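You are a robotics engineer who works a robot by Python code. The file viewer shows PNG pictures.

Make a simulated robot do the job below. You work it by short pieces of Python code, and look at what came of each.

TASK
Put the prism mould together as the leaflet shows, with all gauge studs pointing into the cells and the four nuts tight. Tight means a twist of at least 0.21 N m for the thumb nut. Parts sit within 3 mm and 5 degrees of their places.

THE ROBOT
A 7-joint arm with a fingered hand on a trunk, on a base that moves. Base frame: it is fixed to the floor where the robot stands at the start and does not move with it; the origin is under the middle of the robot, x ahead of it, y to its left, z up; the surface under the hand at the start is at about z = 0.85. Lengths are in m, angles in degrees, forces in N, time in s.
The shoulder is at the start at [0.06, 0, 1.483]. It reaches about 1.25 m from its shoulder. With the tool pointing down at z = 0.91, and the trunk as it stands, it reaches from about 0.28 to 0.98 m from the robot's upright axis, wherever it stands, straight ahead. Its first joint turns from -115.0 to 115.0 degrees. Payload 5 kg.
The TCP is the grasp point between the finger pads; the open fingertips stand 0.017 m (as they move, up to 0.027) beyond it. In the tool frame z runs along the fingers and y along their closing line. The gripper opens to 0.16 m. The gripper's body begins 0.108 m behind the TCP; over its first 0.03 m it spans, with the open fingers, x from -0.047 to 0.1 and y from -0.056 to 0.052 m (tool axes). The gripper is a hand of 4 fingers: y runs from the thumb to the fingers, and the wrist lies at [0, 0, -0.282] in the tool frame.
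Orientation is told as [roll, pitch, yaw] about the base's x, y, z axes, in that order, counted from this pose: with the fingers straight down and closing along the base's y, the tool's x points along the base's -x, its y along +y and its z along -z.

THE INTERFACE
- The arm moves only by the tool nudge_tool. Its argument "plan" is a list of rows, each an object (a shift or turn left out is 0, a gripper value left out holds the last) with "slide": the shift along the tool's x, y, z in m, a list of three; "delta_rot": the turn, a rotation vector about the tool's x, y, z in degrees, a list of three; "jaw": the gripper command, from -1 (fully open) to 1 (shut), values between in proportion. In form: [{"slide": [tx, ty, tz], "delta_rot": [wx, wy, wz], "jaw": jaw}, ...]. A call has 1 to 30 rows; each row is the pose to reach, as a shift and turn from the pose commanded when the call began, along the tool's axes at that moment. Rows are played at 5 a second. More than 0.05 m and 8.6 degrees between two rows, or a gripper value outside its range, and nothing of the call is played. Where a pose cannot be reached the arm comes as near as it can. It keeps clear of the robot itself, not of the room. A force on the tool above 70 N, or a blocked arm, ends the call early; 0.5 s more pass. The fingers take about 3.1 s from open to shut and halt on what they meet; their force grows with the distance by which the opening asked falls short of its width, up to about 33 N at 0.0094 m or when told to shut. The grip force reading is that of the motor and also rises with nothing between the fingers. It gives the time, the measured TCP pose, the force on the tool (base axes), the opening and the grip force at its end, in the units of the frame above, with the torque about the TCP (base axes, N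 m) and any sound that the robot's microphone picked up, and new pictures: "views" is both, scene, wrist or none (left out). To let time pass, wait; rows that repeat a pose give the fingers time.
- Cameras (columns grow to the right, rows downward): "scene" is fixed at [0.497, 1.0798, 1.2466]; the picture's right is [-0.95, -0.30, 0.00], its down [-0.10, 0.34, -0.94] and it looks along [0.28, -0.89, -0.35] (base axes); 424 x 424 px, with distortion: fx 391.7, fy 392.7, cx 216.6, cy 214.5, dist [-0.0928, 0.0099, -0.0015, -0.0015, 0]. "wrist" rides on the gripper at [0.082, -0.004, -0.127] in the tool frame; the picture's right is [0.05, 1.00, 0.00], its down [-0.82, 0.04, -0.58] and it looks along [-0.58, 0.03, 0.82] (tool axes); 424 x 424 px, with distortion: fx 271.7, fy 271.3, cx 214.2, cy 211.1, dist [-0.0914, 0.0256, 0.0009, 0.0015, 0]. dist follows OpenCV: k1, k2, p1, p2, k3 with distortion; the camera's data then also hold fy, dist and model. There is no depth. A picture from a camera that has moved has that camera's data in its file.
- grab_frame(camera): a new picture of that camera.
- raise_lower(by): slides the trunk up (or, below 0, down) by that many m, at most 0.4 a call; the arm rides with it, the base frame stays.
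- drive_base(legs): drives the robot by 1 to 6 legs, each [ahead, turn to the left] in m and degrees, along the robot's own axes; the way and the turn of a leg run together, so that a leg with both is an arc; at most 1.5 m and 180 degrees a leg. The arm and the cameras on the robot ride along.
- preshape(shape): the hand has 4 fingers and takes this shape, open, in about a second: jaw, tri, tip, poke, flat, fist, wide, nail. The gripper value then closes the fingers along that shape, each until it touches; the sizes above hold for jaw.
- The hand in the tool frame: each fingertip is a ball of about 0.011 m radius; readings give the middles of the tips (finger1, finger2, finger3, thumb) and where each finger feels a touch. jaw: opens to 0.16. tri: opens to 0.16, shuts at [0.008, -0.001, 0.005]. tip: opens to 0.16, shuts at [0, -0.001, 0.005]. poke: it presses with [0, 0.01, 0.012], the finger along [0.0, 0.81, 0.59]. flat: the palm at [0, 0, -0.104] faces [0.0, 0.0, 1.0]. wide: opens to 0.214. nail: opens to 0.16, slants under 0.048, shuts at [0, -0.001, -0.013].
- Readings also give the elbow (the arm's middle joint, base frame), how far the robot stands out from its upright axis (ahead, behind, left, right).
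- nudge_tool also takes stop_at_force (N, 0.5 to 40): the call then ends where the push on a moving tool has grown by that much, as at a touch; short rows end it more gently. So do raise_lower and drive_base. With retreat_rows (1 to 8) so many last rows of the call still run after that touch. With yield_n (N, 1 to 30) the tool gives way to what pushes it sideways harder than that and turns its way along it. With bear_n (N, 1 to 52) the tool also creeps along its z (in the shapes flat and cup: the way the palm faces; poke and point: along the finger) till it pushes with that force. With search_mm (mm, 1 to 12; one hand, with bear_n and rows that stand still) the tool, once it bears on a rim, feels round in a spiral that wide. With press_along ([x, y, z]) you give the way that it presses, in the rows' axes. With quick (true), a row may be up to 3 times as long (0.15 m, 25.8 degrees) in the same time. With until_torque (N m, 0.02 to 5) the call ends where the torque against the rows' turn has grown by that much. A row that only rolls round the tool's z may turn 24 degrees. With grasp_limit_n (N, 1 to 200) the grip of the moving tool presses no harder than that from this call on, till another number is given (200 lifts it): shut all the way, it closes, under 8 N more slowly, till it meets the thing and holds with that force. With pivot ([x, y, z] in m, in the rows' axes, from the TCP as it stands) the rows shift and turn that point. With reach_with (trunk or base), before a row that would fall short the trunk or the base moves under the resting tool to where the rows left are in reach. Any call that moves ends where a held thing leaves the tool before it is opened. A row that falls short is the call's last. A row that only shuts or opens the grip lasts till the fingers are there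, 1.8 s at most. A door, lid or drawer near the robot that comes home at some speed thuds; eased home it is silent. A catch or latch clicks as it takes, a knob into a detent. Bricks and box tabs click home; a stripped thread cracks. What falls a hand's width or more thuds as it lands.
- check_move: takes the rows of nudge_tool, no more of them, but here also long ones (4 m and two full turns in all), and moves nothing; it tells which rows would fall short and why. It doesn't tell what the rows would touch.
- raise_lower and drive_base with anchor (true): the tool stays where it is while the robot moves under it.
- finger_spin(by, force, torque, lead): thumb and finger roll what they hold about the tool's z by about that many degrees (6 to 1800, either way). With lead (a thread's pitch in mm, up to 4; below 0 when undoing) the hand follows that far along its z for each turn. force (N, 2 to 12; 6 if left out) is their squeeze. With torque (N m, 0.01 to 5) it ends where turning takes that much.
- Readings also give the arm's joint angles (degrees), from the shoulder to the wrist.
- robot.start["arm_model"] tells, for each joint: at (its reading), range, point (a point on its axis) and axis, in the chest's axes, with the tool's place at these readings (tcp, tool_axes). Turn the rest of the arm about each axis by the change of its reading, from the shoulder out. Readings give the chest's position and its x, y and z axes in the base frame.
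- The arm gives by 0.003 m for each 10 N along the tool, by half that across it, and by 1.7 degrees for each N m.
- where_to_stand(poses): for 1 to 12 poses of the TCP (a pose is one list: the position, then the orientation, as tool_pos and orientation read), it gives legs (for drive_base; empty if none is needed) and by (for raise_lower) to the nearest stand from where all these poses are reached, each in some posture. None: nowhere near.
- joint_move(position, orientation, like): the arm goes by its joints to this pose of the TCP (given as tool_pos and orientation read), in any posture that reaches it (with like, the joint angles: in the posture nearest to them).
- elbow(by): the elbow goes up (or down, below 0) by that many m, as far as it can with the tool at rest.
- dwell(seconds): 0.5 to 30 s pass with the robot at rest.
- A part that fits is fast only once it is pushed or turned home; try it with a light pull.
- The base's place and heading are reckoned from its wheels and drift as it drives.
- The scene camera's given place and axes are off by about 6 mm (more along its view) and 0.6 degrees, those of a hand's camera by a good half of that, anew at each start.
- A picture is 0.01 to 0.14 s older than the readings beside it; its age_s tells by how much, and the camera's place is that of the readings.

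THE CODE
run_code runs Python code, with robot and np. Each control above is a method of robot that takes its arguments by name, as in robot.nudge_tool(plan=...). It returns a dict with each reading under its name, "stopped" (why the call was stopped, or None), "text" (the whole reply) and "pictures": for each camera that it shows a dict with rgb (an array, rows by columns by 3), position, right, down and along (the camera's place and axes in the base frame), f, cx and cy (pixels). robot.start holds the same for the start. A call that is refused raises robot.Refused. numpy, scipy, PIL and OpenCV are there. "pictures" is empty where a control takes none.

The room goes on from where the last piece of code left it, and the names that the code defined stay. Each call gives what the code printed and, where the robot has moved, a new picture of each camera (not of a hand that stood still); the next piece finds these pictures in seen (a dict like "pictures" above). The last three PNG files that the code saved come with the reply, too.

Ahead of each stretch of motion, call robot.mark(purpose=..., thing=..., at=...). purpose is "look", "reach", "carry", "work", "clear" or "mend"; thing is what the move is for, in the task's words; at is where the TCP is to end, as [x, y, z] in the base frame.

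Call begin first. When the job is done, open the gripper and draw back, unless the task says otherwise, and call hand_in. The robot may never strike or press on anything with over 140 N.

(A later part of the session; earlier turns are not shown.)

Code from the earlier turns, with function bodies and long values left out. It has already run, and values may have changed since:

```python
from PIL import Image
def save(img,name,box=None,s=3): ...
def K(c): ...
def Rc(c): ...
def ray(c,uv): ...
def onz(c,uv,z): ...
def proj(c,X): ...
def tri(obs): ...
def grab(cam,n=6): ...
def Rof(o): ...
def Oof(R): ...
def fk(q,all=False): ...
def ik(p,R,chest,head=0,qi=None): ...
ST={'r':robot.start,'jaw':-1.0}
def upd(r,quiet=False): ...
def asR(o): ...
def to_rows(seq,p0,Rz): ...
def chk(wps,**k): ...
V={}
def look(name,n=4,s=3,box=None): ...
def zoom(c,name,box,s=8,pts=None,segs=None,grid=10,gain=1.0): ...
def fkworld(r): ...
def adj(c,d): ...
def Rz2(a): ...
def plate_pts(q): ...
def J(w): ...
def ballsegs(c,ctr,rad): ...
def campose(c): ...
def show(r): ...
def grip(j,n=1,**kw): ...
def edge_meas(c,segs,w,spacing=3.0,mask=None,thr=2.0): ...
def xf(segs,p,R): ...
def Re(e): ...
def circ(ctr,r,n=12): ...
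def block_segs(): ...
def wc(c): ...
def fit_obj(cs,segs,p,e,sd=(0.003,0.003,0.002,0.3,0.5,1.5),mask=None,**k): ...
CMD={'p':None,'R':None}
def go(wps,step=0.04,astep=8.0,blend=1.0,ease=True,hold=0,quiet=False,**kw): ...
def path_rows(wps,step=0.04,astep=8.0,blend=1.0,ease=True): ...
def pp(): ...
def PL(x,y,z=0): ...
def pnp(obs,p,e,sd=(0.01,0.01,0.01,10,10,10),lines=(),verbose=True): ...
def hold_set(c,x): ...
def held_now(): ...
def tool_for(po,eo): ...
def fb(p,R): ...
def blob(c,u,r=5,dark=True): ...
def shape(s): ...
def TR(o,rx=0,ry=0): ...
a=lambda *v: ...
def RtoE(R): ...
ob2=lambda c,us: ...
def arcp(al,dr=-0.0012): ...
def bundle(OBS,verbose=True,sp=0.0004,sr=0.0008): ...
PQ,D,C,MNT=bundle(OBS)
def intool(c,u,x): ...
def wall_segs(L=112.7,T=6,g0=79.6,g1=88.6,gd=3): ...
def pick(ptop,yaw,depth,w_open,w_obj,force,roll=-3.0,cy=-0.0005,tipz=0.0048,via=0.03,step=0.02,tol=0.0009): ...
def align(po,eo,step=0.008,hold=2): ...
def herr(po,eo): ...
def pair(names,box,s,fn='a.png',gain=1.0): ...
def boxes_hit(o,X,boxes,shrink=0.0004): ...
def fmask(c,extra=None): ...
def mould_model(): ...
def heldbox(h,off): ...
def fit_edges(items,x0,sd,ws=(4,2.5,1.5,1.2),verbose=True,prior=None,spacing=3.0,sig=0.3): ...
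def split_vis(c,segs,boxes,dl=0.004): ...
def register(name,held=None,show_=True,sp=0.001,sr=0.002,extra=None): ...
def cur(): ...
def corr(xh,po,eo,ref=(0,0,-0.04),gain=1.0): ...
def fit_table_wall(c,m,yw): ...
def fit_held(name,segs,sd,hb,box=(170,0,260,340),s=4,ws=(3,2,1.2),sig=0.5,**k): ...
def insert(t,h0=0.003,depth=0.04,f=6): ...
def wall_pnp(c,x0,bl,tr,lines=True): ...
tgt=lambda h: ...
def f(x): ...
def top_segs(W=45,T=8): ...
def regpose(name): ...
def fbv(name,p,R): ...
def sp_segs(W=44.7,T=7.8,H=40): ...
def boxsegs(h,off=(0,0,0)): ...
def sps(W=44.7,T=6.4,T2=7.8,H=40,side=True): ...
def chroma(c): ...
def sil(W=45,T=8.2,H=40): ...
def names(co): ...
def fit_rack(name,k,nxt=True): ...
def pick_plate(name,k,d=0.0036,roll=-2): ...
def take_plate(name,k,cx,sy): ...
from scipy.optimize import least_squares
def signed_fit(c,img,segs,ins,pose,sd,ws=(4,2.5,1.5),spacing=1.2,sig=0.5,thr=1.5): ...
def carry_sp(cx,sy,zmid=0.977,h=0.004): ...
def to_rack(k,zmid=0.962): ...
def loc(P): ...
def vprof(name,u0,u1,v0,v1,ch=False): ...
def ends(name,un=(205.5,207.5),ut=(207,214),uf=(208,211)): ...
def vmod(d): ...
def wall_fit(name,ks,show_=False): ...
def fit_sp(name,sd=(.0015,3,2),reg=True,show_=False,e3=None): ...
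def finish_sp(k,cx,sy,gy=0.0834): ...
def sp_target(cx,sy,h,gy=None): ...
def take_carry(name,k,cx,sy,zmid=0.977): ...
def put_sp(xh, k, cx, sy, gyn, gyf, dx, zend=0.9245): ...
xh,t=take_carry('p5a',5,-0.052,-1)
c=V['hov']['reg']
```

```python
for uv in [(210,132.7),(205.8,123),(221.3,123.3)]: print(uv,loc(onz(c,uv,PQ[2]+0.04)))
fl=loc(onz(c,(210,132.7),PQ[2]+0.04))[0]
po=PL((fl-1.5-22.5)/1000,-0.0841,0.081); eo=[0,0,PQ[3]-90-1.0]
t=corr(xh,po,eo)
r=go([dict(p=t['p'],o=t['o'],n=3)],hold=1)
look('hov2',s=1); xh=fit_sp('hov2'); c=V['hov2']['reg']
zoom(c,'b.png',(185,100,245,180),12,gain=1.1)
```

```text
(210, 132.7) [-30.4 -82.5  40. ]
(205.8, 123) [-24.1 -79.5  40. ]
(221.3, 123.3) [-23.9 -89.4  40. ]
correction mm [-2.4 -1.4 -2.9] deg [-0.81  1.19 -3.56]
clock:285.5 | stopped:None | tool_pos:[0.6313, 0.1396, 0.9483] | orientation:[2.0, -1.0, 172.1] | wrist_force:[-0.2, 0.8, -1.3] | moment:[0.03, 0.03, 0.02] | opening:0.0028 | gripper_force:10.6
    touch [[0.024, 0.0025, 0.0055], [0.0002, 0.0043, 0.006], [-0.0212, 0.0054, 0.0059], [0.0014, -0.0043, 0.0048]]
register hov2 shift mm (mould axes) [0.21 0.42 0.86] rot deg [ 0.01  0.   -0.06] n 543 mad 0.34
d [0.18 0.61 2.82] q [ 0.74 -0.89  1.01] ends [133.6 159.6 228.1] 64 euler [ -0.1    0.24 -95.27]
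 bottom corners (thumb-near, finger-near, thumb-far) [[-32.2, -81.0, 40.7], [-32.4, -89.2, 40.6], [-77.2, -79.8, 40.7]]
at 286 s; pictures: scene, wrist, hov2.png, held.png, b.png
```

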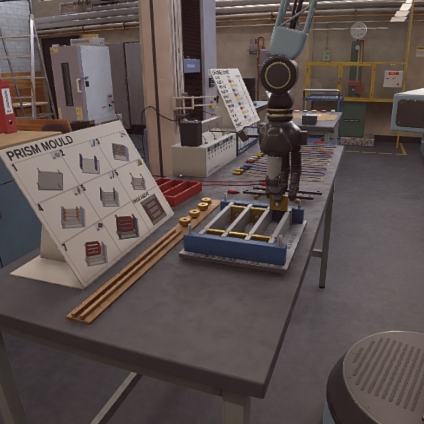

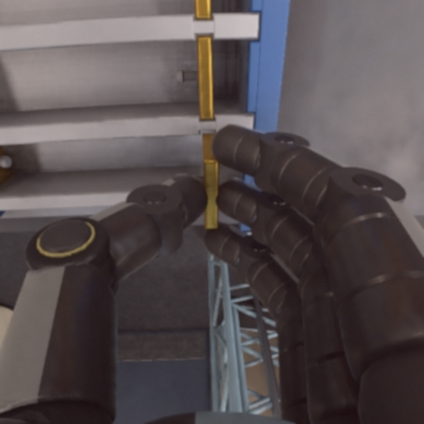

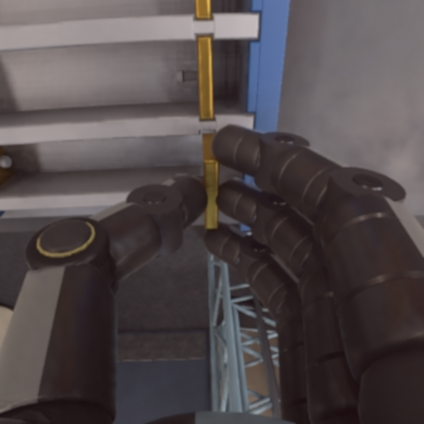

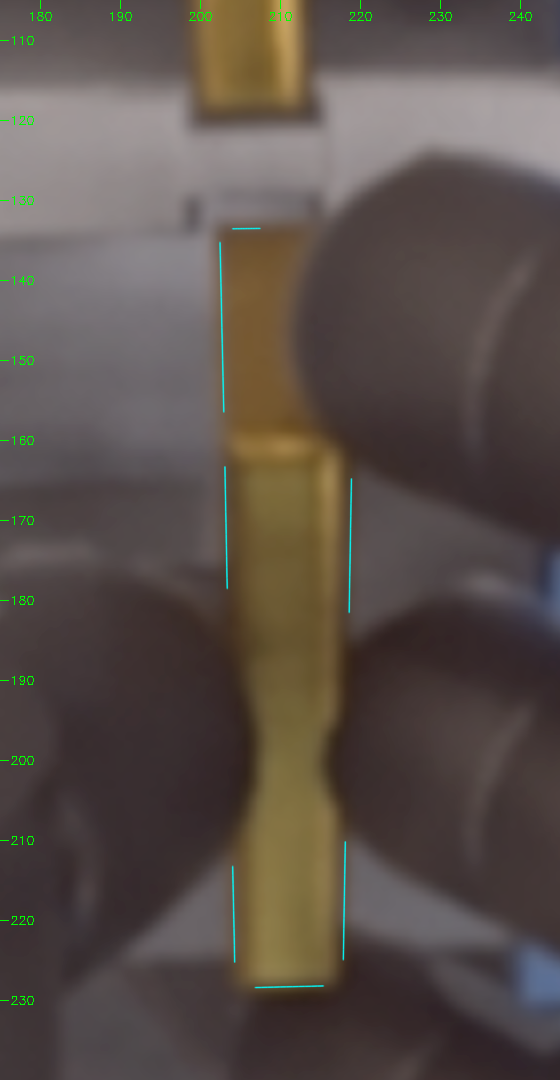

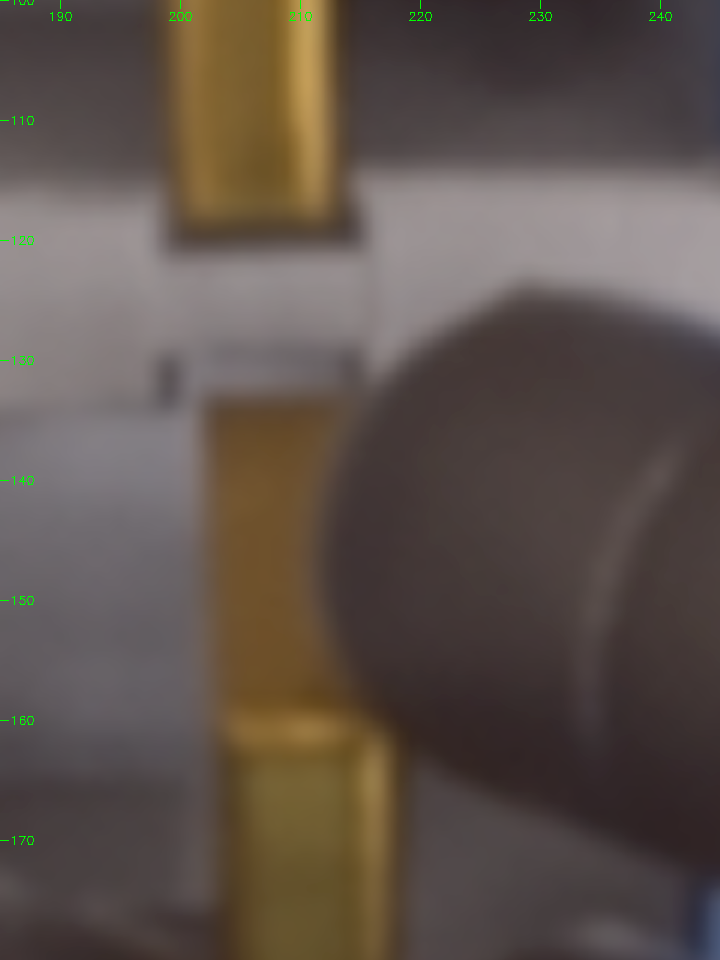

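```python
for uv in [(207,129.6),(198.3,131),(215.3,130.5)]: print(uv,loc(onz(c,uv,PQ[2]+0.04)))
xh2=xh.copy()
def put_sp2(xh,k,cx,sy,gyn,gyf,dx,zend=0.9245):
    return put_sp(xh,k,cx,sy,gyn,gyf,dx,zend)
xh2[2]-=0.001
put_sp(xh2,5,-0.052,-1,84.3,83.5,1.1,zend=0.925)
```

```text
(207, 129.6) [-30. -84.  40.]
(198.3, 131) [-30.7 -78.5  40. ]
(215.3, 130.5) [-30.8 -89.2  40. ]
correction mm [ 1.1  0.6 -0.2] deg [-0.25 -0.08  0.51]
clock:288.1 | stopped:None | tool_pos:[0.633, 0.1402, 0.9253] | orientation:[2.0, -1.0, 172.6] | wrist_force:[-0.4, -1.1, -0.7] | moment:[0.0, -0.01, 0.02] | opening:0.0016 | gripper_force:9.9
    touch [[0.0242, 0.0026, 0.0059], [-0.0001, 0.0041, 0.0059], [-0.0215, 0.0051, 0.0064], [0.0008, -0.0041, 0.005]]
clock:290.1 | stopped:None | tool_pos:[0.633, 0.1403, 0.9255] | orientation:[2.0, -1.0, 172.6] | wrist_force:[0.1, 1.2, 0.1] | moment:[-0.01, -0.04, -0.01] | opening:0.0186 | gripper_force:0.0
    mean force [-0.06, 0.16, -0.16]
register seat shift mm (mould axes) [-0.97 -0.11  1.12] rot deg [ 0.01  0.01 -0.08] n 455 mad 0.49
at 290 s; pictures: scene, wrist, seat.png, a.png
```

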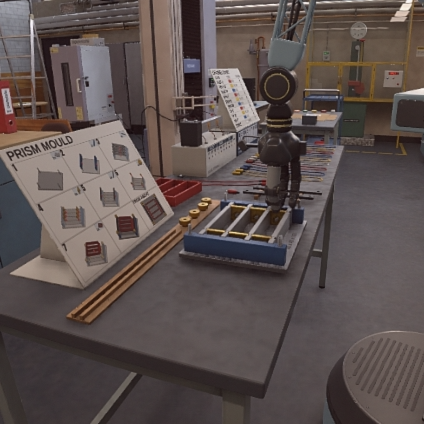

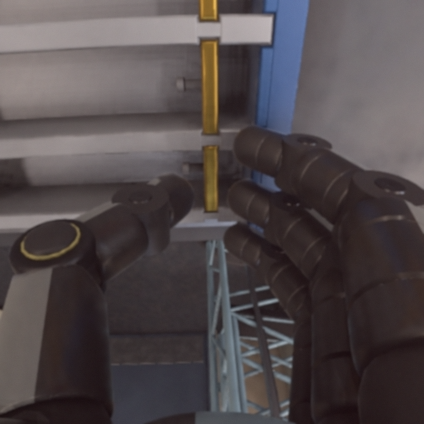

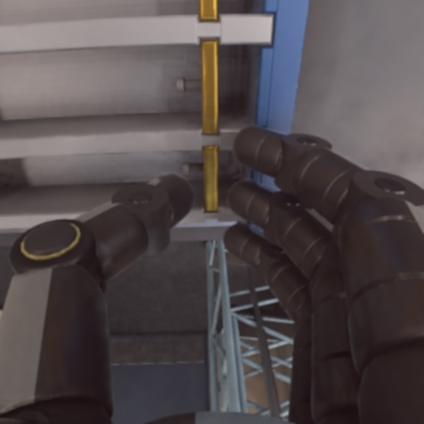

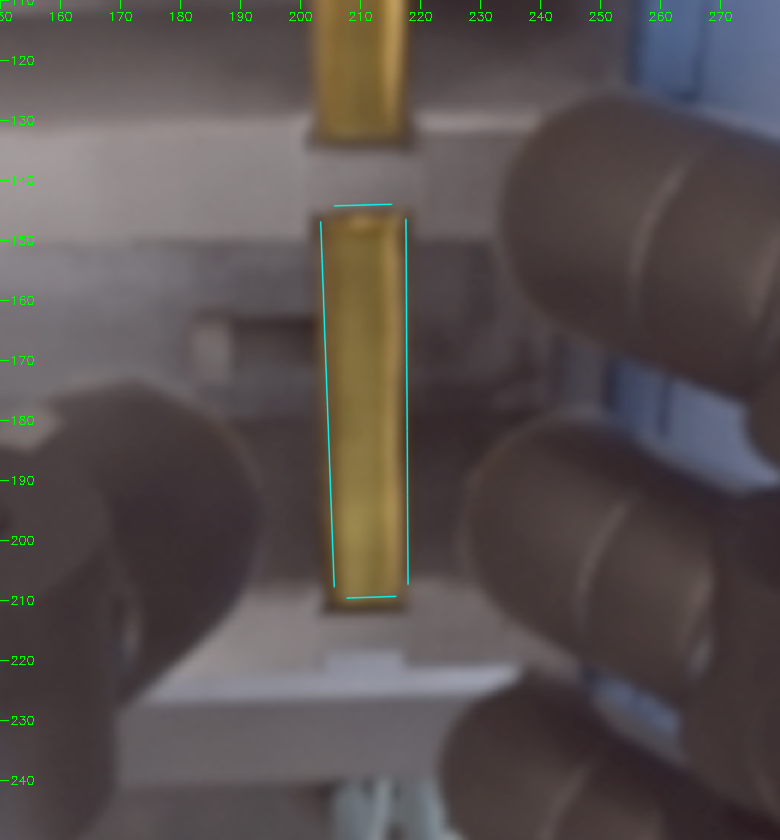

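```python
print([k for k in V])
for n in V:
    try:
        c=wc(V[n]) if 'tcp' in V[n] else V[n]
        u=proj(c,[[0.57,-0.10,0.872],[0.79,-0.10,0.872],[0.55,-0.16,0.872],[0.77,-0.16,0.872]])
        dpt=(np.array([0.67,-0.13,0.872])-c['position'])@c['along']
        if dpt>0 and (u>0).all() and (u<424).all(): print(n,u.round(0).tolist(),round(dpt,2))
    except Exception as e: pass
sc=dict(C['S']); sc['rgb']=grab('scene',12)['rgb']
zoom(sc,'sc.png',(220,165,340,215),10,gain=1.3)
```

```text
['w1', 'w2', 'S', 'w3', 'w4', 'w5', 'S2', 'w6', 'w7', 'w8', 'w9', 'w10', 'w11', 'w12', 'w13', 'w14', 'w15', 'w16', 'w17', 'w18', 'w19', 'w20', 'w21', 'w22', 'w23', 'w24', 'w25', 'w26', 'w27', 'w28', 'w29', 'w30', 'w31', 'w32', 'w33', 'w34', 'w35', 'w36', 'w37', 'w38', 'w39', 'w40', 'w41', 'w42', 'w43', 'w44', 'p0a', 'p0b', 'p0c', 'p0d', 'p0e', 'p0f', 'p0g', 'p0h', 'p1a', 'lift', 'hov', 'seat', 'p2a', 'chk', 'chk2', 'chk3', 'chk4', 'chk5', 'chk6', 'p3a', 'seat3', 'p4a', 'seat4', 'p5a', 'hov2']
w1 [[309.0, 112.0], [280.0, 240.0], [265.0, 94.0], [247.0, 230.0]] 0.4
S [[307.0, 197.0], [238.0, 190.0], [315.0, 192.0], [248.0, 186.0]] 1.26
S2 [[307.0, 197.0], [238.0, 190.0], [315.0, 192.0], [248.0, 186.0]] 1.26
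w20 [[248.0, 378.0], [164.0, 379.0], [259.0, 368.0], [171.0, 368.0]] 0.67
w21 [[265.0, 383.0], [153.0, 383.0], [281.0, 368.0], [161.0, 369.0]] 0.5
w23 [[260.0, 407.0], [156.0, 407.0], [275.0, 395.0], [164.0, 396.0]] 0.53
w30 [[185.0, 353.0], [326.0, 341.0], [176.0, 371.0], [306.0, 360.0]] 0.43
w31 [[176.0, 362.0], [319.0, 347.0], [167.0, 380.0], [298.0, 367.0]] 0.42
w32 [[177.0, 391.0], [330.0, 373.0], [167.0, 408.0], [308.0, 392.0]] 0.38
w35 [[143.0, 358.0], [288.0, 346.0], [137.0, 377.0], [270.0, 366.0]] 0.42
w36 [[144.0, 395.0], [303.0, 378.0], [138.0, 412.0], [283.0, 397.0]] 0.37
w39 [[109.0, 361.0], [257.0, 349.0], [106.0, 380.0], [241.0, 368.0]] 0.41
w40 [[102.0, 394.0], [264.0, 381.0], [99.0, 411.0], [246.0, 399.0]] 0.37
w43 [[72.0, 363.0], [222.0, 352.0], [71.0, 381.0], [209.0, 372.0]] 0.4
w44 [[64.0, 398.0], [228.0, 386.0], [65.0, 414.0], [214.0, 404.0]] 0.36
p0a [[16.0, 389.0], [155.0, 381.0], [20.0, 405.0], [149.0, 396.0]] 0.42
p0d [[21.0, 380.0], [158.0, 369.0], [25.0, 396.0], [152.0, 386.0]] 0.43
p1a [[35.0, 405.0], [163.0, 396.0], [38.0, 418.0], [157.0, 409.0]] 0.45
lift [[43.0, 385.0], [165.0, 383.0], [46.0, 399.0], [159.0, 396.0]] 0.47
p2a [[49.0, 411.0], [166.0, 409.0], [51.0, 422.0], [160.0, 420.0]] 0.49
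at 290 s; pictures: sc.png
```

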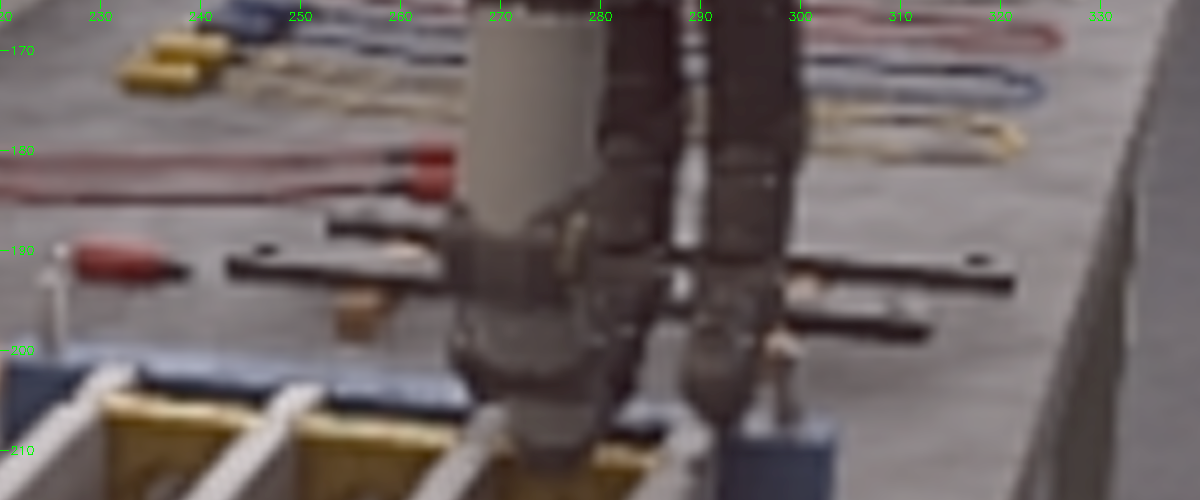

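```python
zoom(wc(V['w1']),'a.png',(220,80,340,280),6,gain=1.3)
zoom(wc(V['w35']),'b.png',(115,335,305,400),7,gain=1.3)
zoom(wc(V['w21']),'c.png',(140,350,310,405),8,gain=1.3)
```

```text
at 290 s; pictures: a.png, b.png, c.png
```

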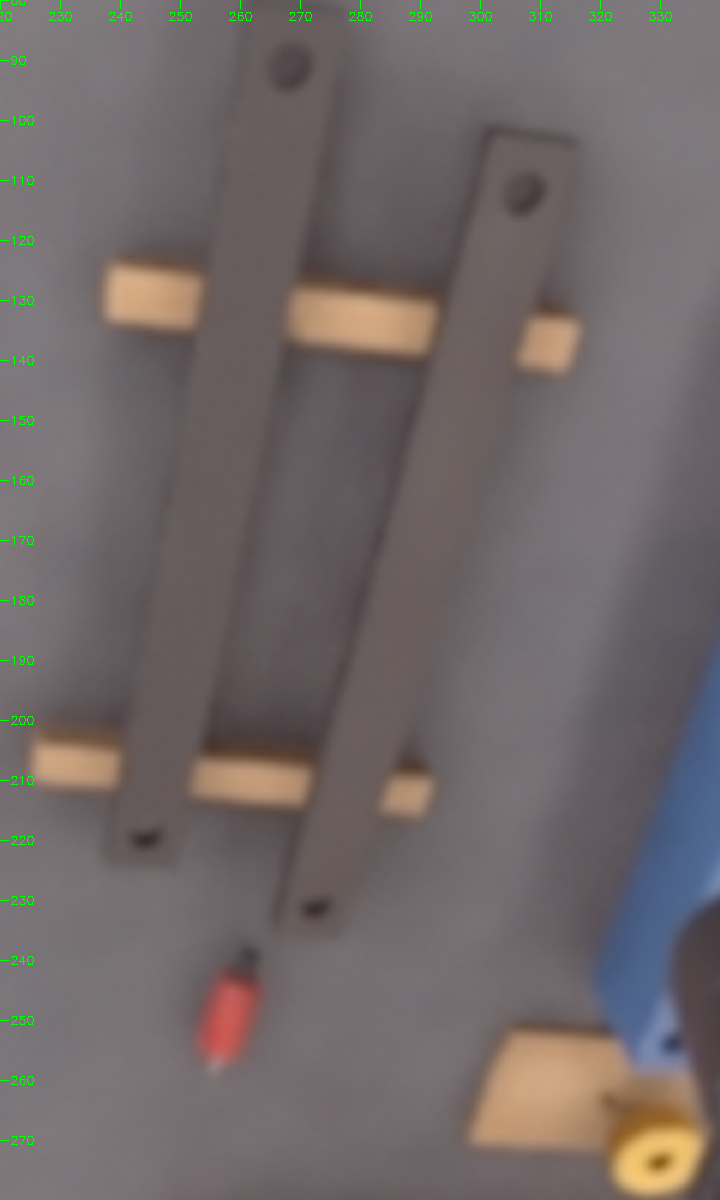

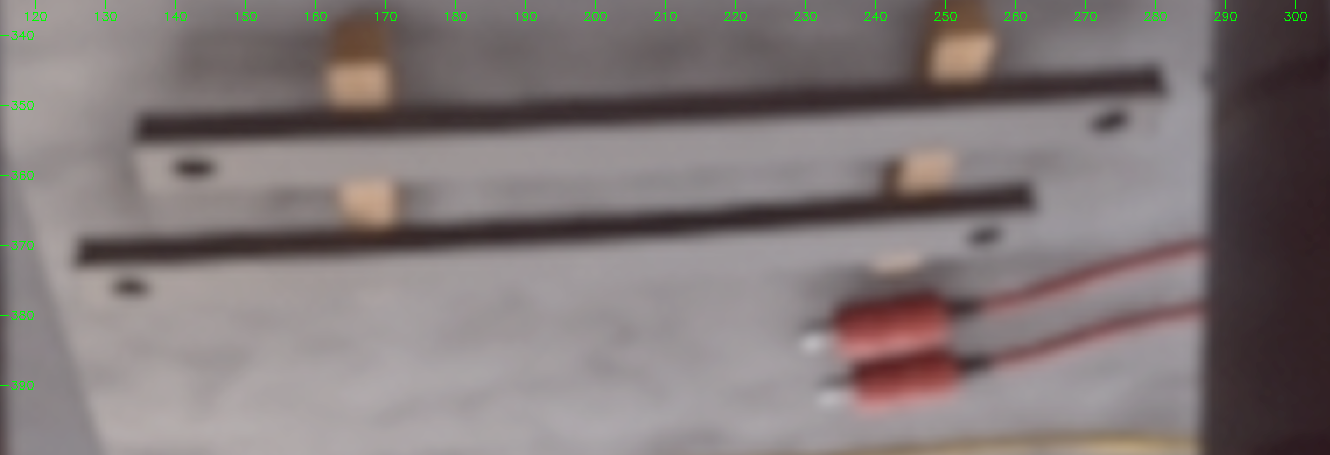

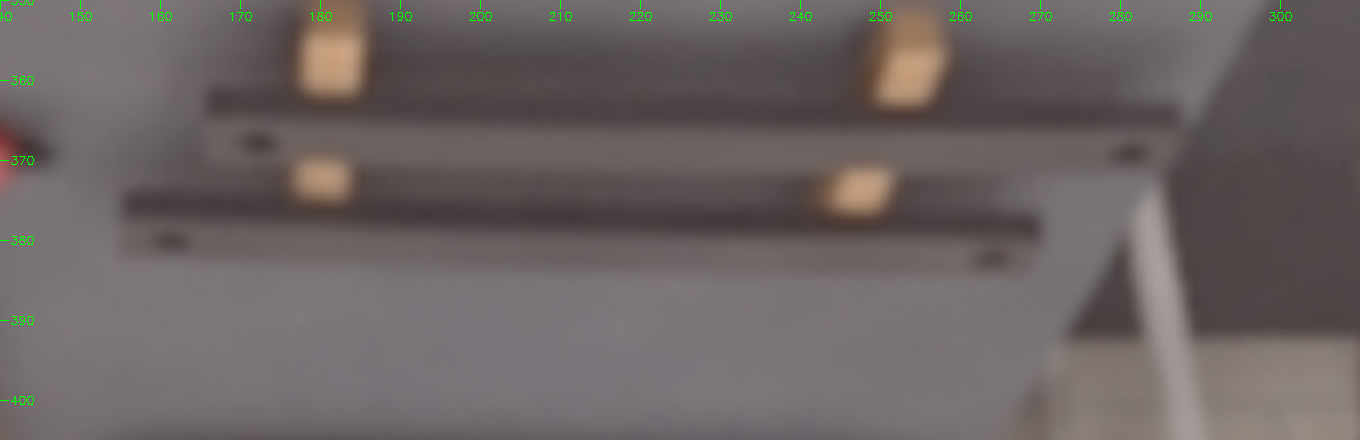

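```python
cw1,cw35,cw21=wc(V['w1']),V['w35'].get('reg',wc(V['w35'])),V['w21'].get('reg',wc(V['w21']))
OB={'A0':[(cw1,(307,112)),(cw35,(142.6,359)),(sc,(309.5,195.5))],
'A1':[(cw1,(272.5,231.3)),(cw35,(273.4,352.3)),(sc,(246.5,190))],
'B0':[(cw1,(268,91)),(cw35,(133.5,376)),(sc,(317.7,191))],
'B1':[(cw1,(244,219.7)),(cw35,(255.6,368.8)),(sc,(256.5,186.5))]}
HS={}
for k,o in OB.items():
    def res(X): return np.concatenate([np.ravel(proj(c,X))-np.array(u) for c,u in o])
    s_=least_squares(res,[0.67,-0.13,0.872]); HS[k]=s_.x; print(k,s_.x,s_.fun.round(1))
for k in 'AB':
    d=HS[k+'1']-HS[k+'0']; print(k,(HS[k+'1']+HS[k+'0'])/2,np.linalg.norm(d),np.degrees(np.arctan2(d[1],d[0])))
```

```text
A0 [ 0.5693 -0.1021  0.8721] [ 0.1 -0.3  0.3  0.2 -0.2  0.1]
A1 [ 0.7703 -0.1156  0.8711] [ 0.  -0.4  0.4  0.1  0.2 -0.1]
B0 [ 0.5462 -0.1571  0.872 ] [ 0.1 -0.3  0.5  0.1  0.1 -0. ]
B1 [ 0.7473 -0.167   0.8713] [ 0.  -0.5  0.5 -0.1  0.2 -0.6]
A [ 0.6698 -0.1089  0.8716] 0.20141690645461272 -3.831010809019375
B [ 0.6468 -0.1621  0.8717] 0.20133640308513676 -2.808340851462577
at 290 s; pictures: none, as the robot has not moved
```

```python
STR={'A':np.array([0.6698,-0.1089,0.8716,-3.83]),'B':np.array([0.6468,-0.1621,0.8717,-2.81])}
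robot.mark(purpose='reach',thing='strap 1',at=[0.670,-0.109,0.874])
Rt=TR([0,0,STR['A'][3]-180],-2)
pa=CMD['p'].copy(); ph=np.r_[STR['A'][:2],0.900]
r=go([dict(p=pa+a(1,-6,26),step=0.016),dict(p=[0.655,0.0,0.945],o=Rt,jaw=J(0.028),step=0.035),dict(p=ph,step=0.03)],hold=1)
look('s0a',s=3)
```

```text
clock:292.7 | stopped:None | tool_pos:[0.6701, -0.1103, 0.9005] | orientation:[1.7, 0.1, 176.3] | wrist_force:[0.4, 0.4, -0.3] | moment:[0.03, 0.02, 0.0] | opening:0.0282 | gripper_force:0.0
at 293 s; pictures: scene, wrist, s0a.png
```

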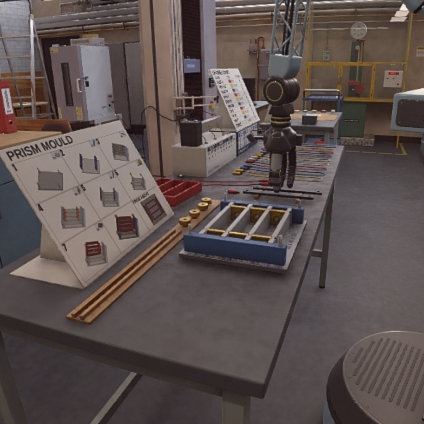

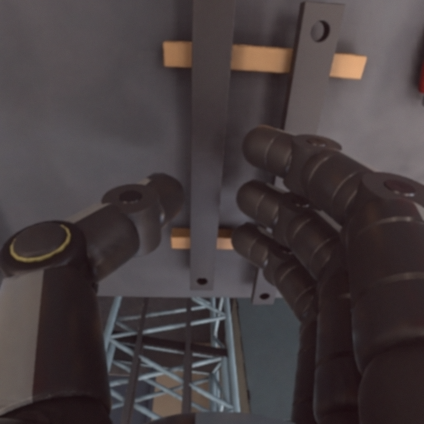

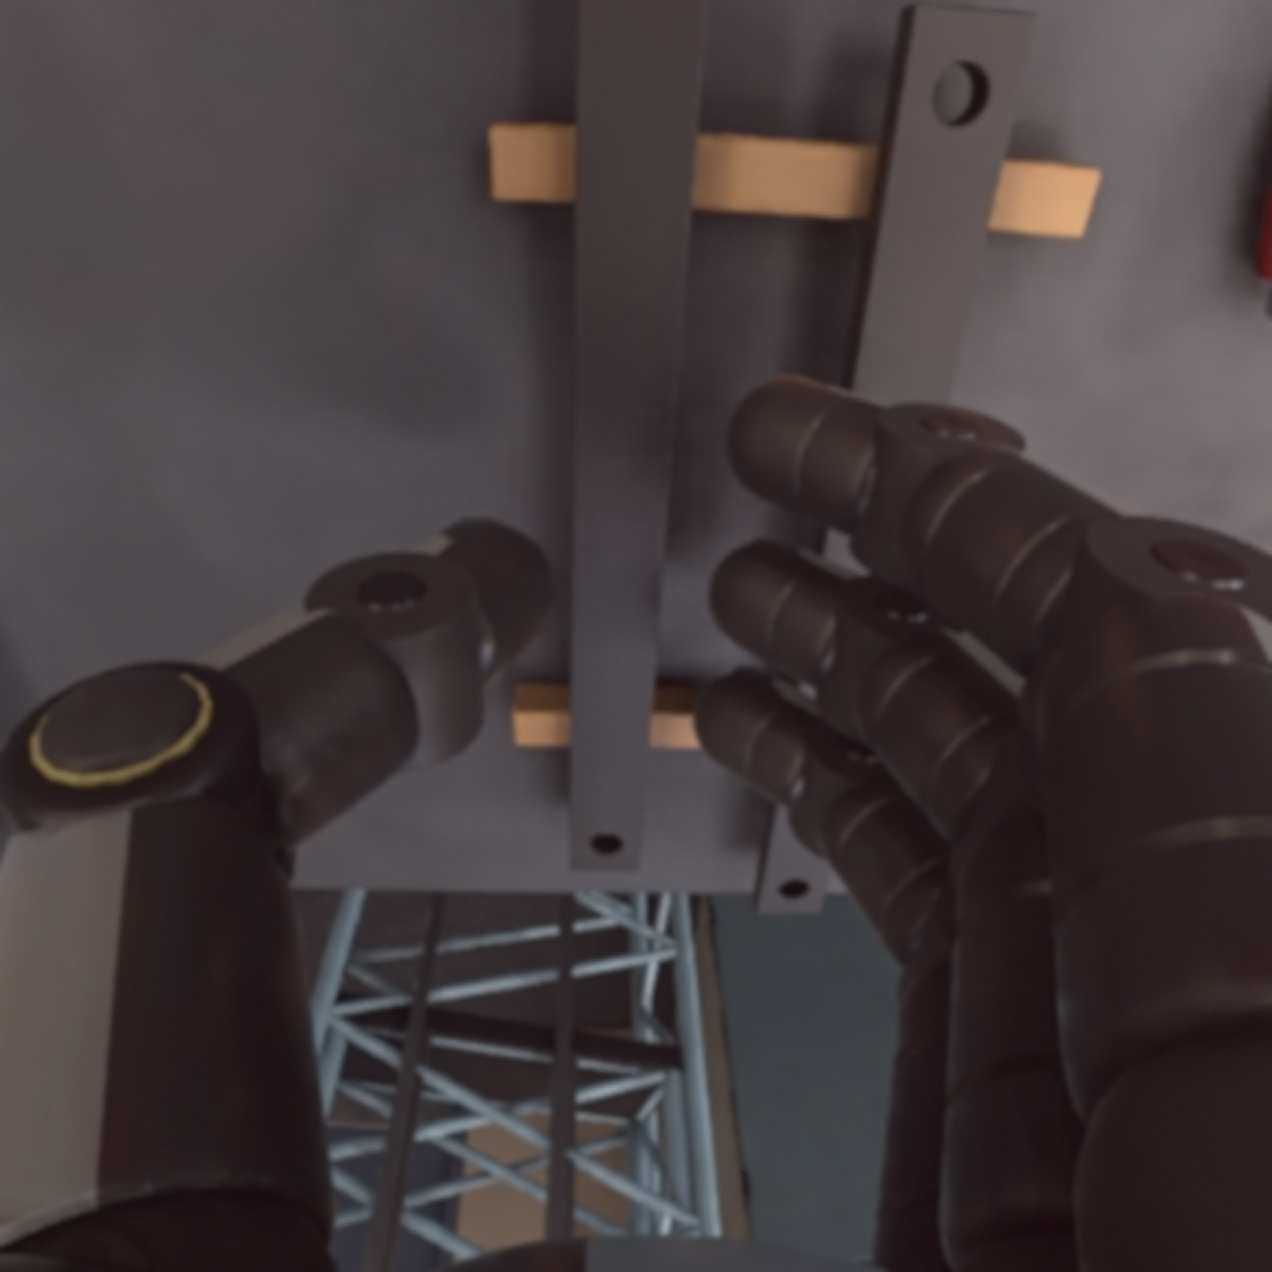

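```python
def strap_segs(L=224,W=20,D=9.5,hx=100.5,near=True):
    S=[(a(-L/2+2,s*W/2,0),a(L/2-2,s*W/2,0)) for s in (-1,1)]+[(a(s*L/2,-W/2+2,0),a(s*L/2,W/2-2,0)) for s in (-1,1)]
    for s in (-1,1): S+=circ(a(s*hx,0,0),D/2000,12)
    return np.array(S)
c=wc(V['s0a']); mk=fmask(V['s0a'])
def mA(x): return xf(strap_segs(x[7],x[8],x[9],x[10]),np.r_[x[0:2],x[6]],Rz2(x[2]))
def mB(x): return xf(strap_segs(x[7],x[8],x[9],x[10]),np.r_[x[3:5],x[6]],Rz2(x[5]))
x0=np.r_[STR['A'][[0,1,3]],STR['B'][[0,1,3]],0.8716,224,20,9.5,100.5]
xs=fit_edges([(lambda x:c,mA,mk),(lambda x:c,mB,mk)],x0,[.002,.002,1,.002,.002,1,.001,3,1,1,.1],spacing=1.5,ws=(3.5,2.5,1.5,1.2))
zoom(c,'a.png',(160,0,360,310),4,segs=list(mA(xs))+list(mB(xs)),gain=1.5)
zoom(c,'b.png',(290,0,355,60),12,gain=1.6)
```

```text
fit [  0.6716  -0.1078  -3.8679   0.648   -0.1613  -2.6899   0.8723 225.7755  19.8988   9.5135 100.5137] 
  sd [0.0002 0.     0.0146 0.0001 0.0001 0.0238 0.0002 0.2522 0.0398 0.0537 0.0984] n 433 mad px 0.16
at 293 s; pictures: a.png, b.png
```

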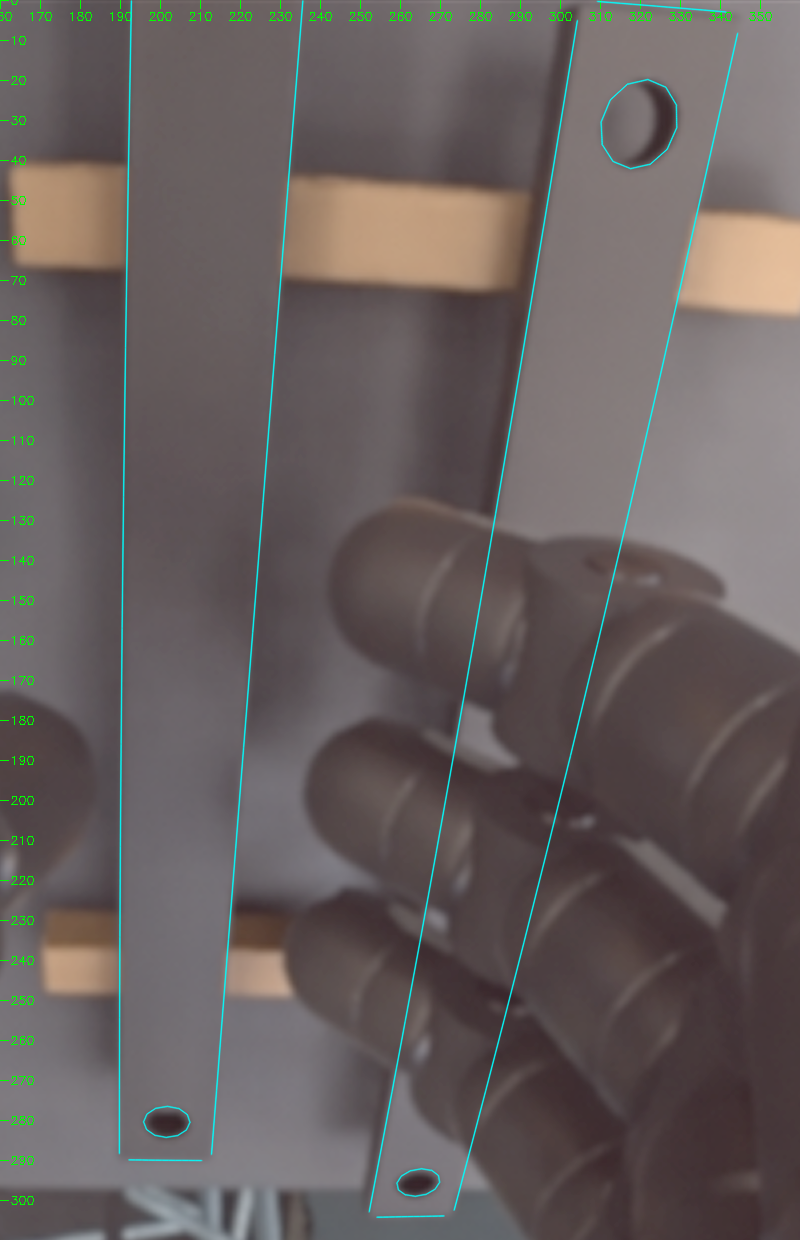

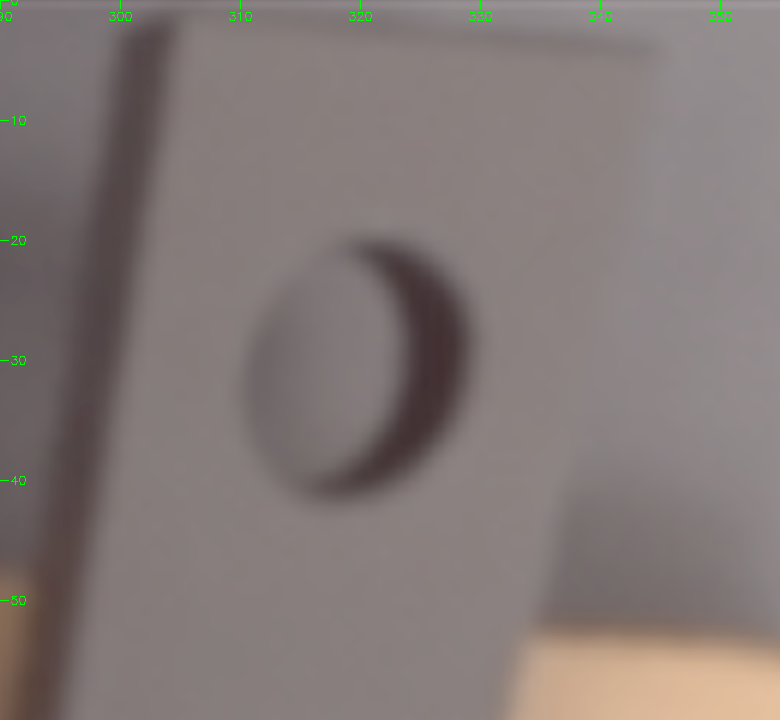

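```python
STR['A']=np.array([xs[0],xs[1],0.8721,xs[2]]); STR['B']=np.array([xs[3],xs[4],0.8721,xs[5]])
SS=strap_segs(225,20,9.5,100.5)
def reach_strap(name,k,off=0.019,cy=0.0):
    q=STR[k]; Rt=TR([0,0,q[3]-180],-1.5)
    pt=q[:3]+Rz2(q[3])@[off,0,0]+[0,0,-0.003]-Rt@np.array([0,cy,0.0058])
    t=fbv(name,pt,Rt)
    r=go([dict(p=t['p']+[0,0,0.015],o=t['o'],jaw=J(0.027),step=0.012),dict(p=t['p'],step=0.006)],hold=1,quiet=True)
    p,R=cur(); e=Rt.T@(pt-p); print('grasp error (tool, mm)',(e*1000).round(1),Oof(R).round(2),r['wrist_force'],r.get('touch'),r['fingertips'])
    return e
e=reach_strap('s0a','A',cy=0.0003)
look('s0b',s=1); c=wc(V['s0b']); mk=fmask(V['s0b'])
xq=fit_edges([(lambda x:c,lambda x:xf(SS,x[:3],Rz2(x[3])),mk)],STR['A'],[.002,.002,.002,1],spacing=1.5,ws=(3.5,2.5,1.5,1.2))
zoom(c,'a.png',(130,0,360,330),4,segs=xf(SS,xq[:3],Rz2(xq[3])),gain=1.5)
hold_set(V['s0b'],np.r_[xq[:3],0,0,xq[3]]); print(ST['held'][0])
```

```text
grasp error (tool, mm) [-0.5  0.3 -0.1] [  1.79   0.18 176.17] [1.2, -0.7, -0.7] None [[0.0297, 0.0246, 0.0064], [-0.0003, 0.0231, 0.0066], [-0.0298, 0.0243, 0.0062], [0.0004, -0.027, 0.0042]]
fit [ 0.6715 -0.1068  0.8722 -3.9107] 
  sd [0.     0.     0.0001 0.0101] n 372 mad px 0.22
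[-0.02    0.0001  0.0025]
at 294 s; pictures: scene, wrist, s0b.png, a.png
```

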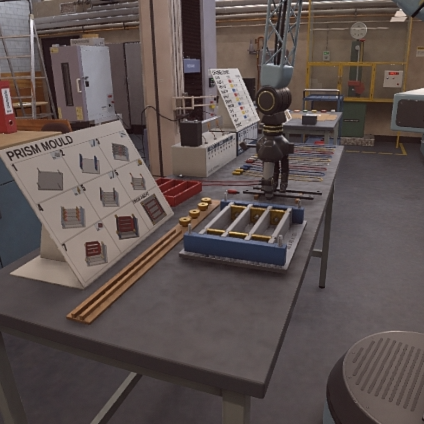

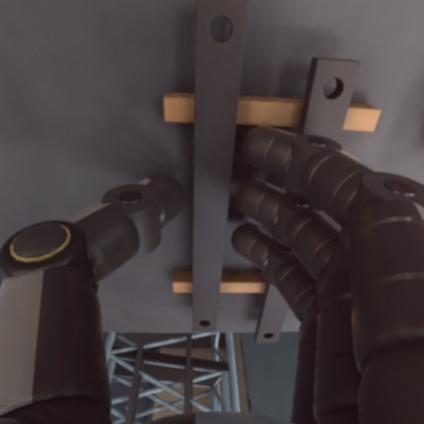

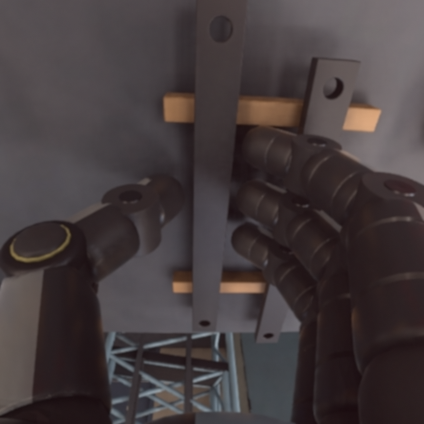

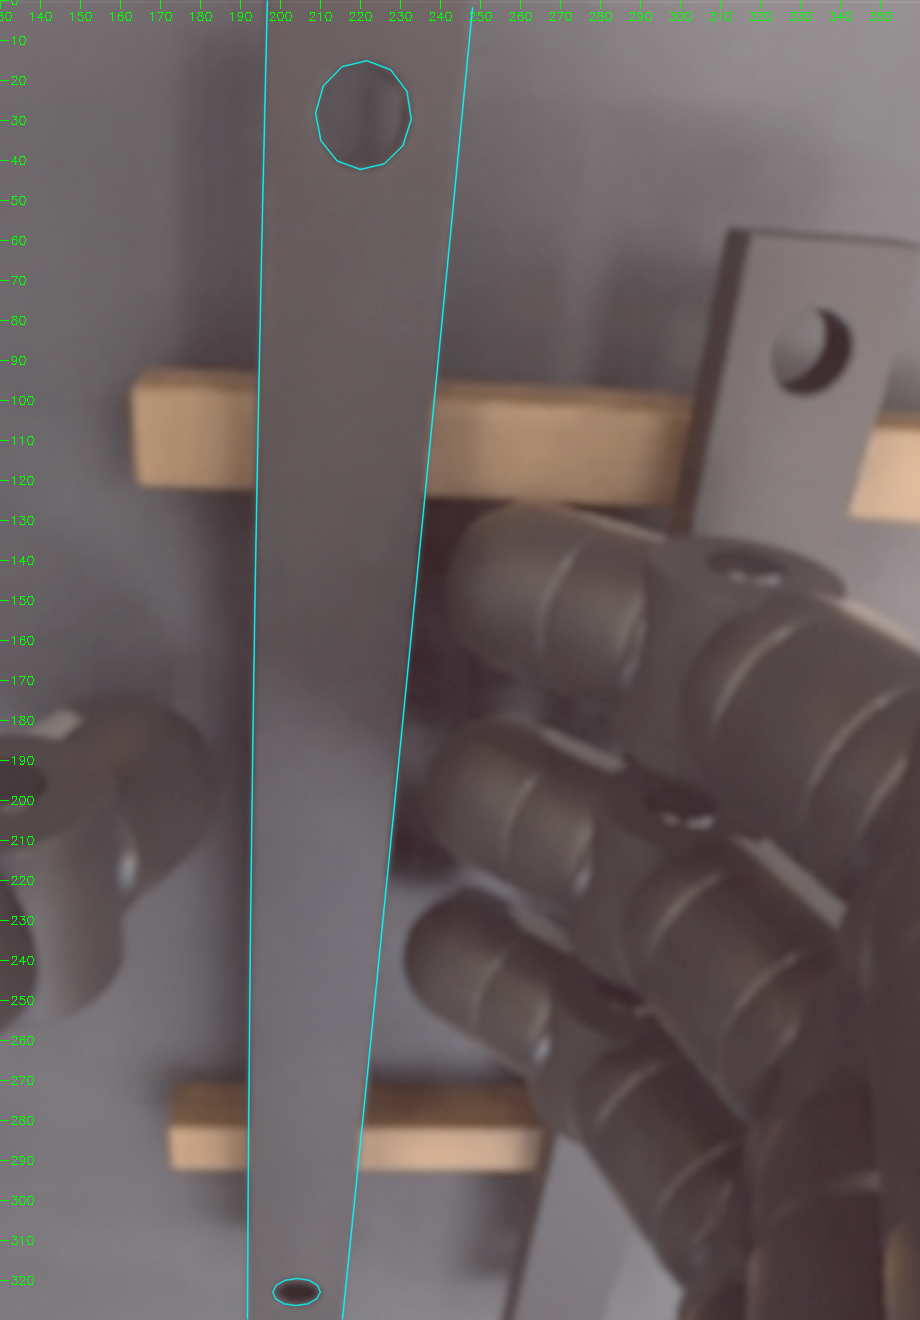

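```python
r=grip(1.0,2,grasp_limit_n=15); print(r['fingertips'])
def strap_target(sy,h): return PL(0,sy*PQ[7],0.062+0.006+h),[0,0,PQ[3]]
print(PQ)
robot.mark(purpose='carry',thing='strap 1',at=PL(0.02,0.1186,0.056).tolist())
r=go([dict(d=[0,0,0.008],step=0.005),dict(d=[0,0,0.022],step=0.012)])
look('s0c',s=1); c=wc(V['s0c']); mk=fmask(V['s0c'])
po,eo=held_now()
xq=fit_edges([(lambda x:c,lambda x:xf(SS,x[:3],Re(x[3:])),mk)],np.r_[po,eo],[.002,.002,.001,2,1,1],spacing=1.5,ws=(3.5,2.5,1.5,1.2))
zoom(c,'a.png',(130,0,360,350),3,segs=xf(SS,xq[:3],Re(xq[3:])),gain=1.5)
hold_set(V['s0c'],xq); print(ST['held'][0])
```

```text
clock:295.5 | stopped:None | tool_pos:[0.6906, -0.1084, 0.8746] | orientation:[1.8, 0.2, 176.2] | wrist_force:[0.8, -0.3, 0.9] | moment:[-0.01, 0.0, 0.0] | opening:0.0181 | gripper_force:14.5
    mean force [0.1, -0.22, 0.13]
    touch [[0.0301, 0.0099, 0.0061], [0.0002, 0.0101, 0.0062], [-0.03, 0.0098, 0.0058], [0.0, -0.0095, 0.004]]
[[0.0303, 0.0179, 0.006], [-0.0006, 0.018, 0.006], [-0.03, 0.0189, 0.0056], [-0.0003, -0.0201, 0.0029]]
[ 0.6913  0.2222  0.8661 -3.7458  0.12    0.1403  0.1004  0.1186  0.062 ]
clock:297.0 | stopped:None | tool_pos:[0.6906, -0.1086, 0.9045] | orientation:[1.9, -0.1, 175.6] | wrist_force:[0.8, -0.3, -2.1] | moment:[-0.01, -0.06, 0.02] | opening:0.0176 | gripper_force:14.9
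    touch [[0.0305, 0.0101, 0.0059], [-0.0004, 0.0107, 0.0057], [-0.03, 0.0095, 0.0065], [-0.0004, -0.0097, 0.0039]]
fit [ 0.6706 -0.1069  0.904   0.6369 -0.2276 -3.9858] 
  sd [0.     0.     0.0001 0.7912 0.0684 0.0107] n 375 mad px 0.23
[-0.0195 -0.0005  0.0011]
at 297 s; pictures: scene, wrist, s0c.png, a.png
```

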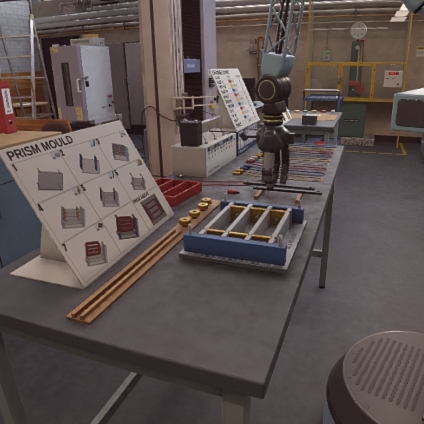

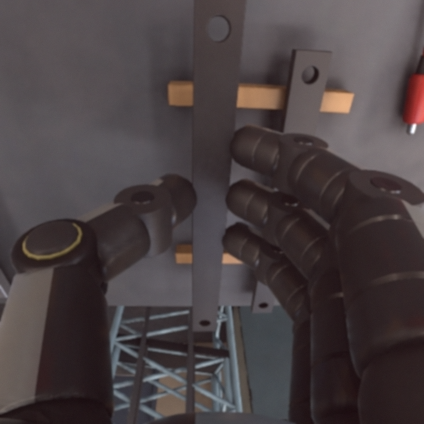

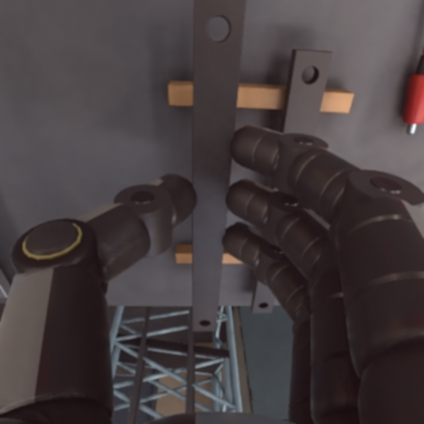

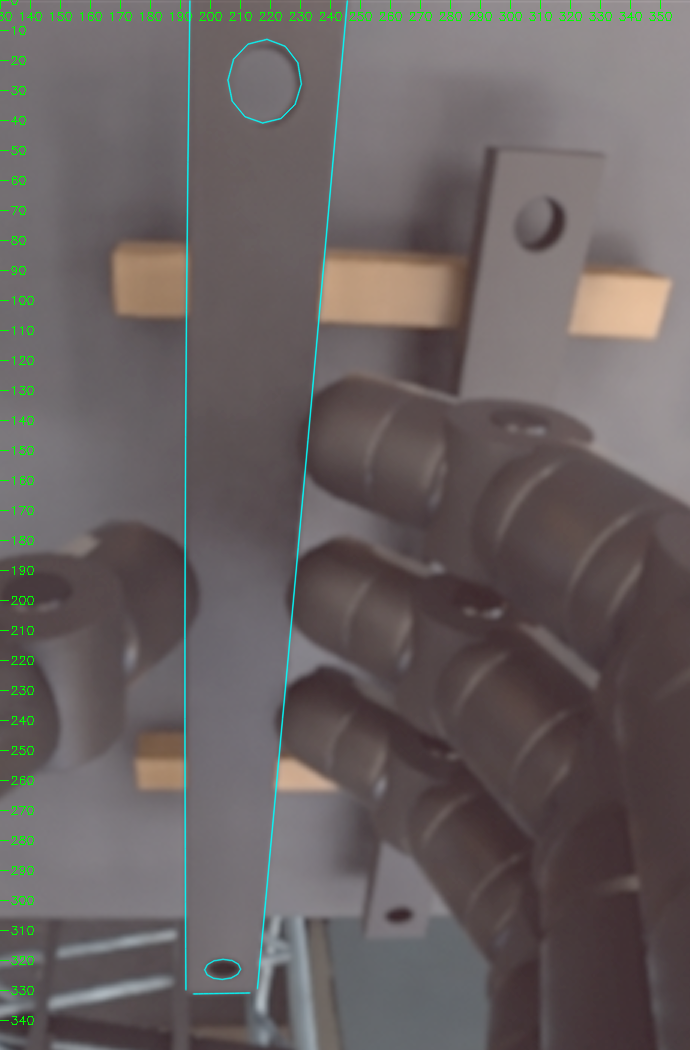

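```python
STH=(a(112.5,10,3),a(0,0,-3))
ST['held']=(ST['held'][0],ST['held'][1])
po,eo=strap_target(1,0.0035); eo=[0.6,0,PQ[3]]; p,R=tool_for(po,eo); print(p,Oof(R))
r=go([dict(p=[0.695,-0.02,0.95]),dict(p=[0.70,0.09,0.96],o=R),dict(p=p+a(-2,-35,14)),dict(p=p,step=0.018)],step=0.035,hold=1)
def fit_strap(name):
    c=register(name,held=heldbox(*STH),show_=False); mk=fmask(V[name])
    pc,Rcm=campose(V[name]); c0=wc(V[name])
    po=pc+Rcm@ST['held'][0]; Rh=Rcm@ST['held'][1]; Rd=Rc(c).T@Rc(c0); po=c['position']+Rd@(po-c0['position']); Rh=Rd@Rh
    x=fit_edges([(lambda x:c,lambda x:xf(SS,x[:3],Re(x[3:])),mk)],np.r_[po,RtoE(Rh)],[.001,.001,.001,1,1,1],spacing=1.5,ws=(2.5,1.5,1.2),sig=0.5)
    ST['held']=(Rcm.T@(c0['position']+Rd.T@(x[:3]-c['position'])-pc),Rcm.T@Rd.T@Re(x[3:]))
    H=xf([a(100.5,0,-6),a(-100.5,0,-6)],x[:3],Re(x[3:])); print('holes (bottom, mould mm)',loc(H[0]),loc(H[1]),'held',ST['held'][0])
    sy=np.sign(loc(H[0])[1]); tops=[PL(s*PQ[6],sy*PQ[7],0.062) for s in (1,-1)]
    segs=list(xf(SS,x[:3],Re(x[3:])))+circ(tops[0],0.004,12)+circ(tops[1],0.004,12)
    zoom(c,'t1.png',(185,0,255,70),9,segs=segs,gain=1.3); zoom(c,'t2.png',(180,295,230,345),12,segs=segs,gain=1.3)
    zoom(c,'t3.png',(185,0,255,70),9,gain=1.3); zoom(c,'t4.png',(180,295,230,345),12,gain=1.3)
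    im=Image.new('RGB',(1260,1230))
    for f_,o_ in (('t1.png',(0,0)),('t3.png',(630,0)),('t2.png',(0,630)),('t4.png',(630,630))): im.paste(Image.open(f_),o_)
    im.save('held.png'); return x
look('s0d',s=2); xh=fit_strap('s0d')
```

```text
[0.7184 0.3386 0.9385] [  2.0151  -0.4199 175.9472]
clock:300.5 | stopped:None | tool_pos:[0.7189, 0.3374, 0.939] | orientation:[2.1, -0.2, 175.6] | wrist_force:[0.3, 0.2, -2.6] | moment:[0.01, -0.04, 0.01] | opening:0.0176 | gripper_force:15.4
    touch [[0.0301, 0.0095, 0.0053], [-0.0002, 0.0102, 0.0057], [-0.0303, 0.01, 0.0058], [0.0001, -0.0096, 0.0037]]
register s0d shift mm (mould axes) [ 0.15  0.07 -1.03] rot deg [-0.03  0.01 -0.  ] n 385 mad 0.18
fit [ 0.6984  0.3405  0.9365  0.584  -0.3688 -3.8899] 
  sd [0.0001 0.     0.0002 0.8572 0.0968 0.0193] n 366 mad px 0.2
holes (bottom, mould mm) [ 99.9 118.4  65.1] [-101.   118.9   63.8] held [-0.0194 -0.0004  0.0013]
at 301 s; pictures: scene, wrist, t3.png, t4.png, held.png
```

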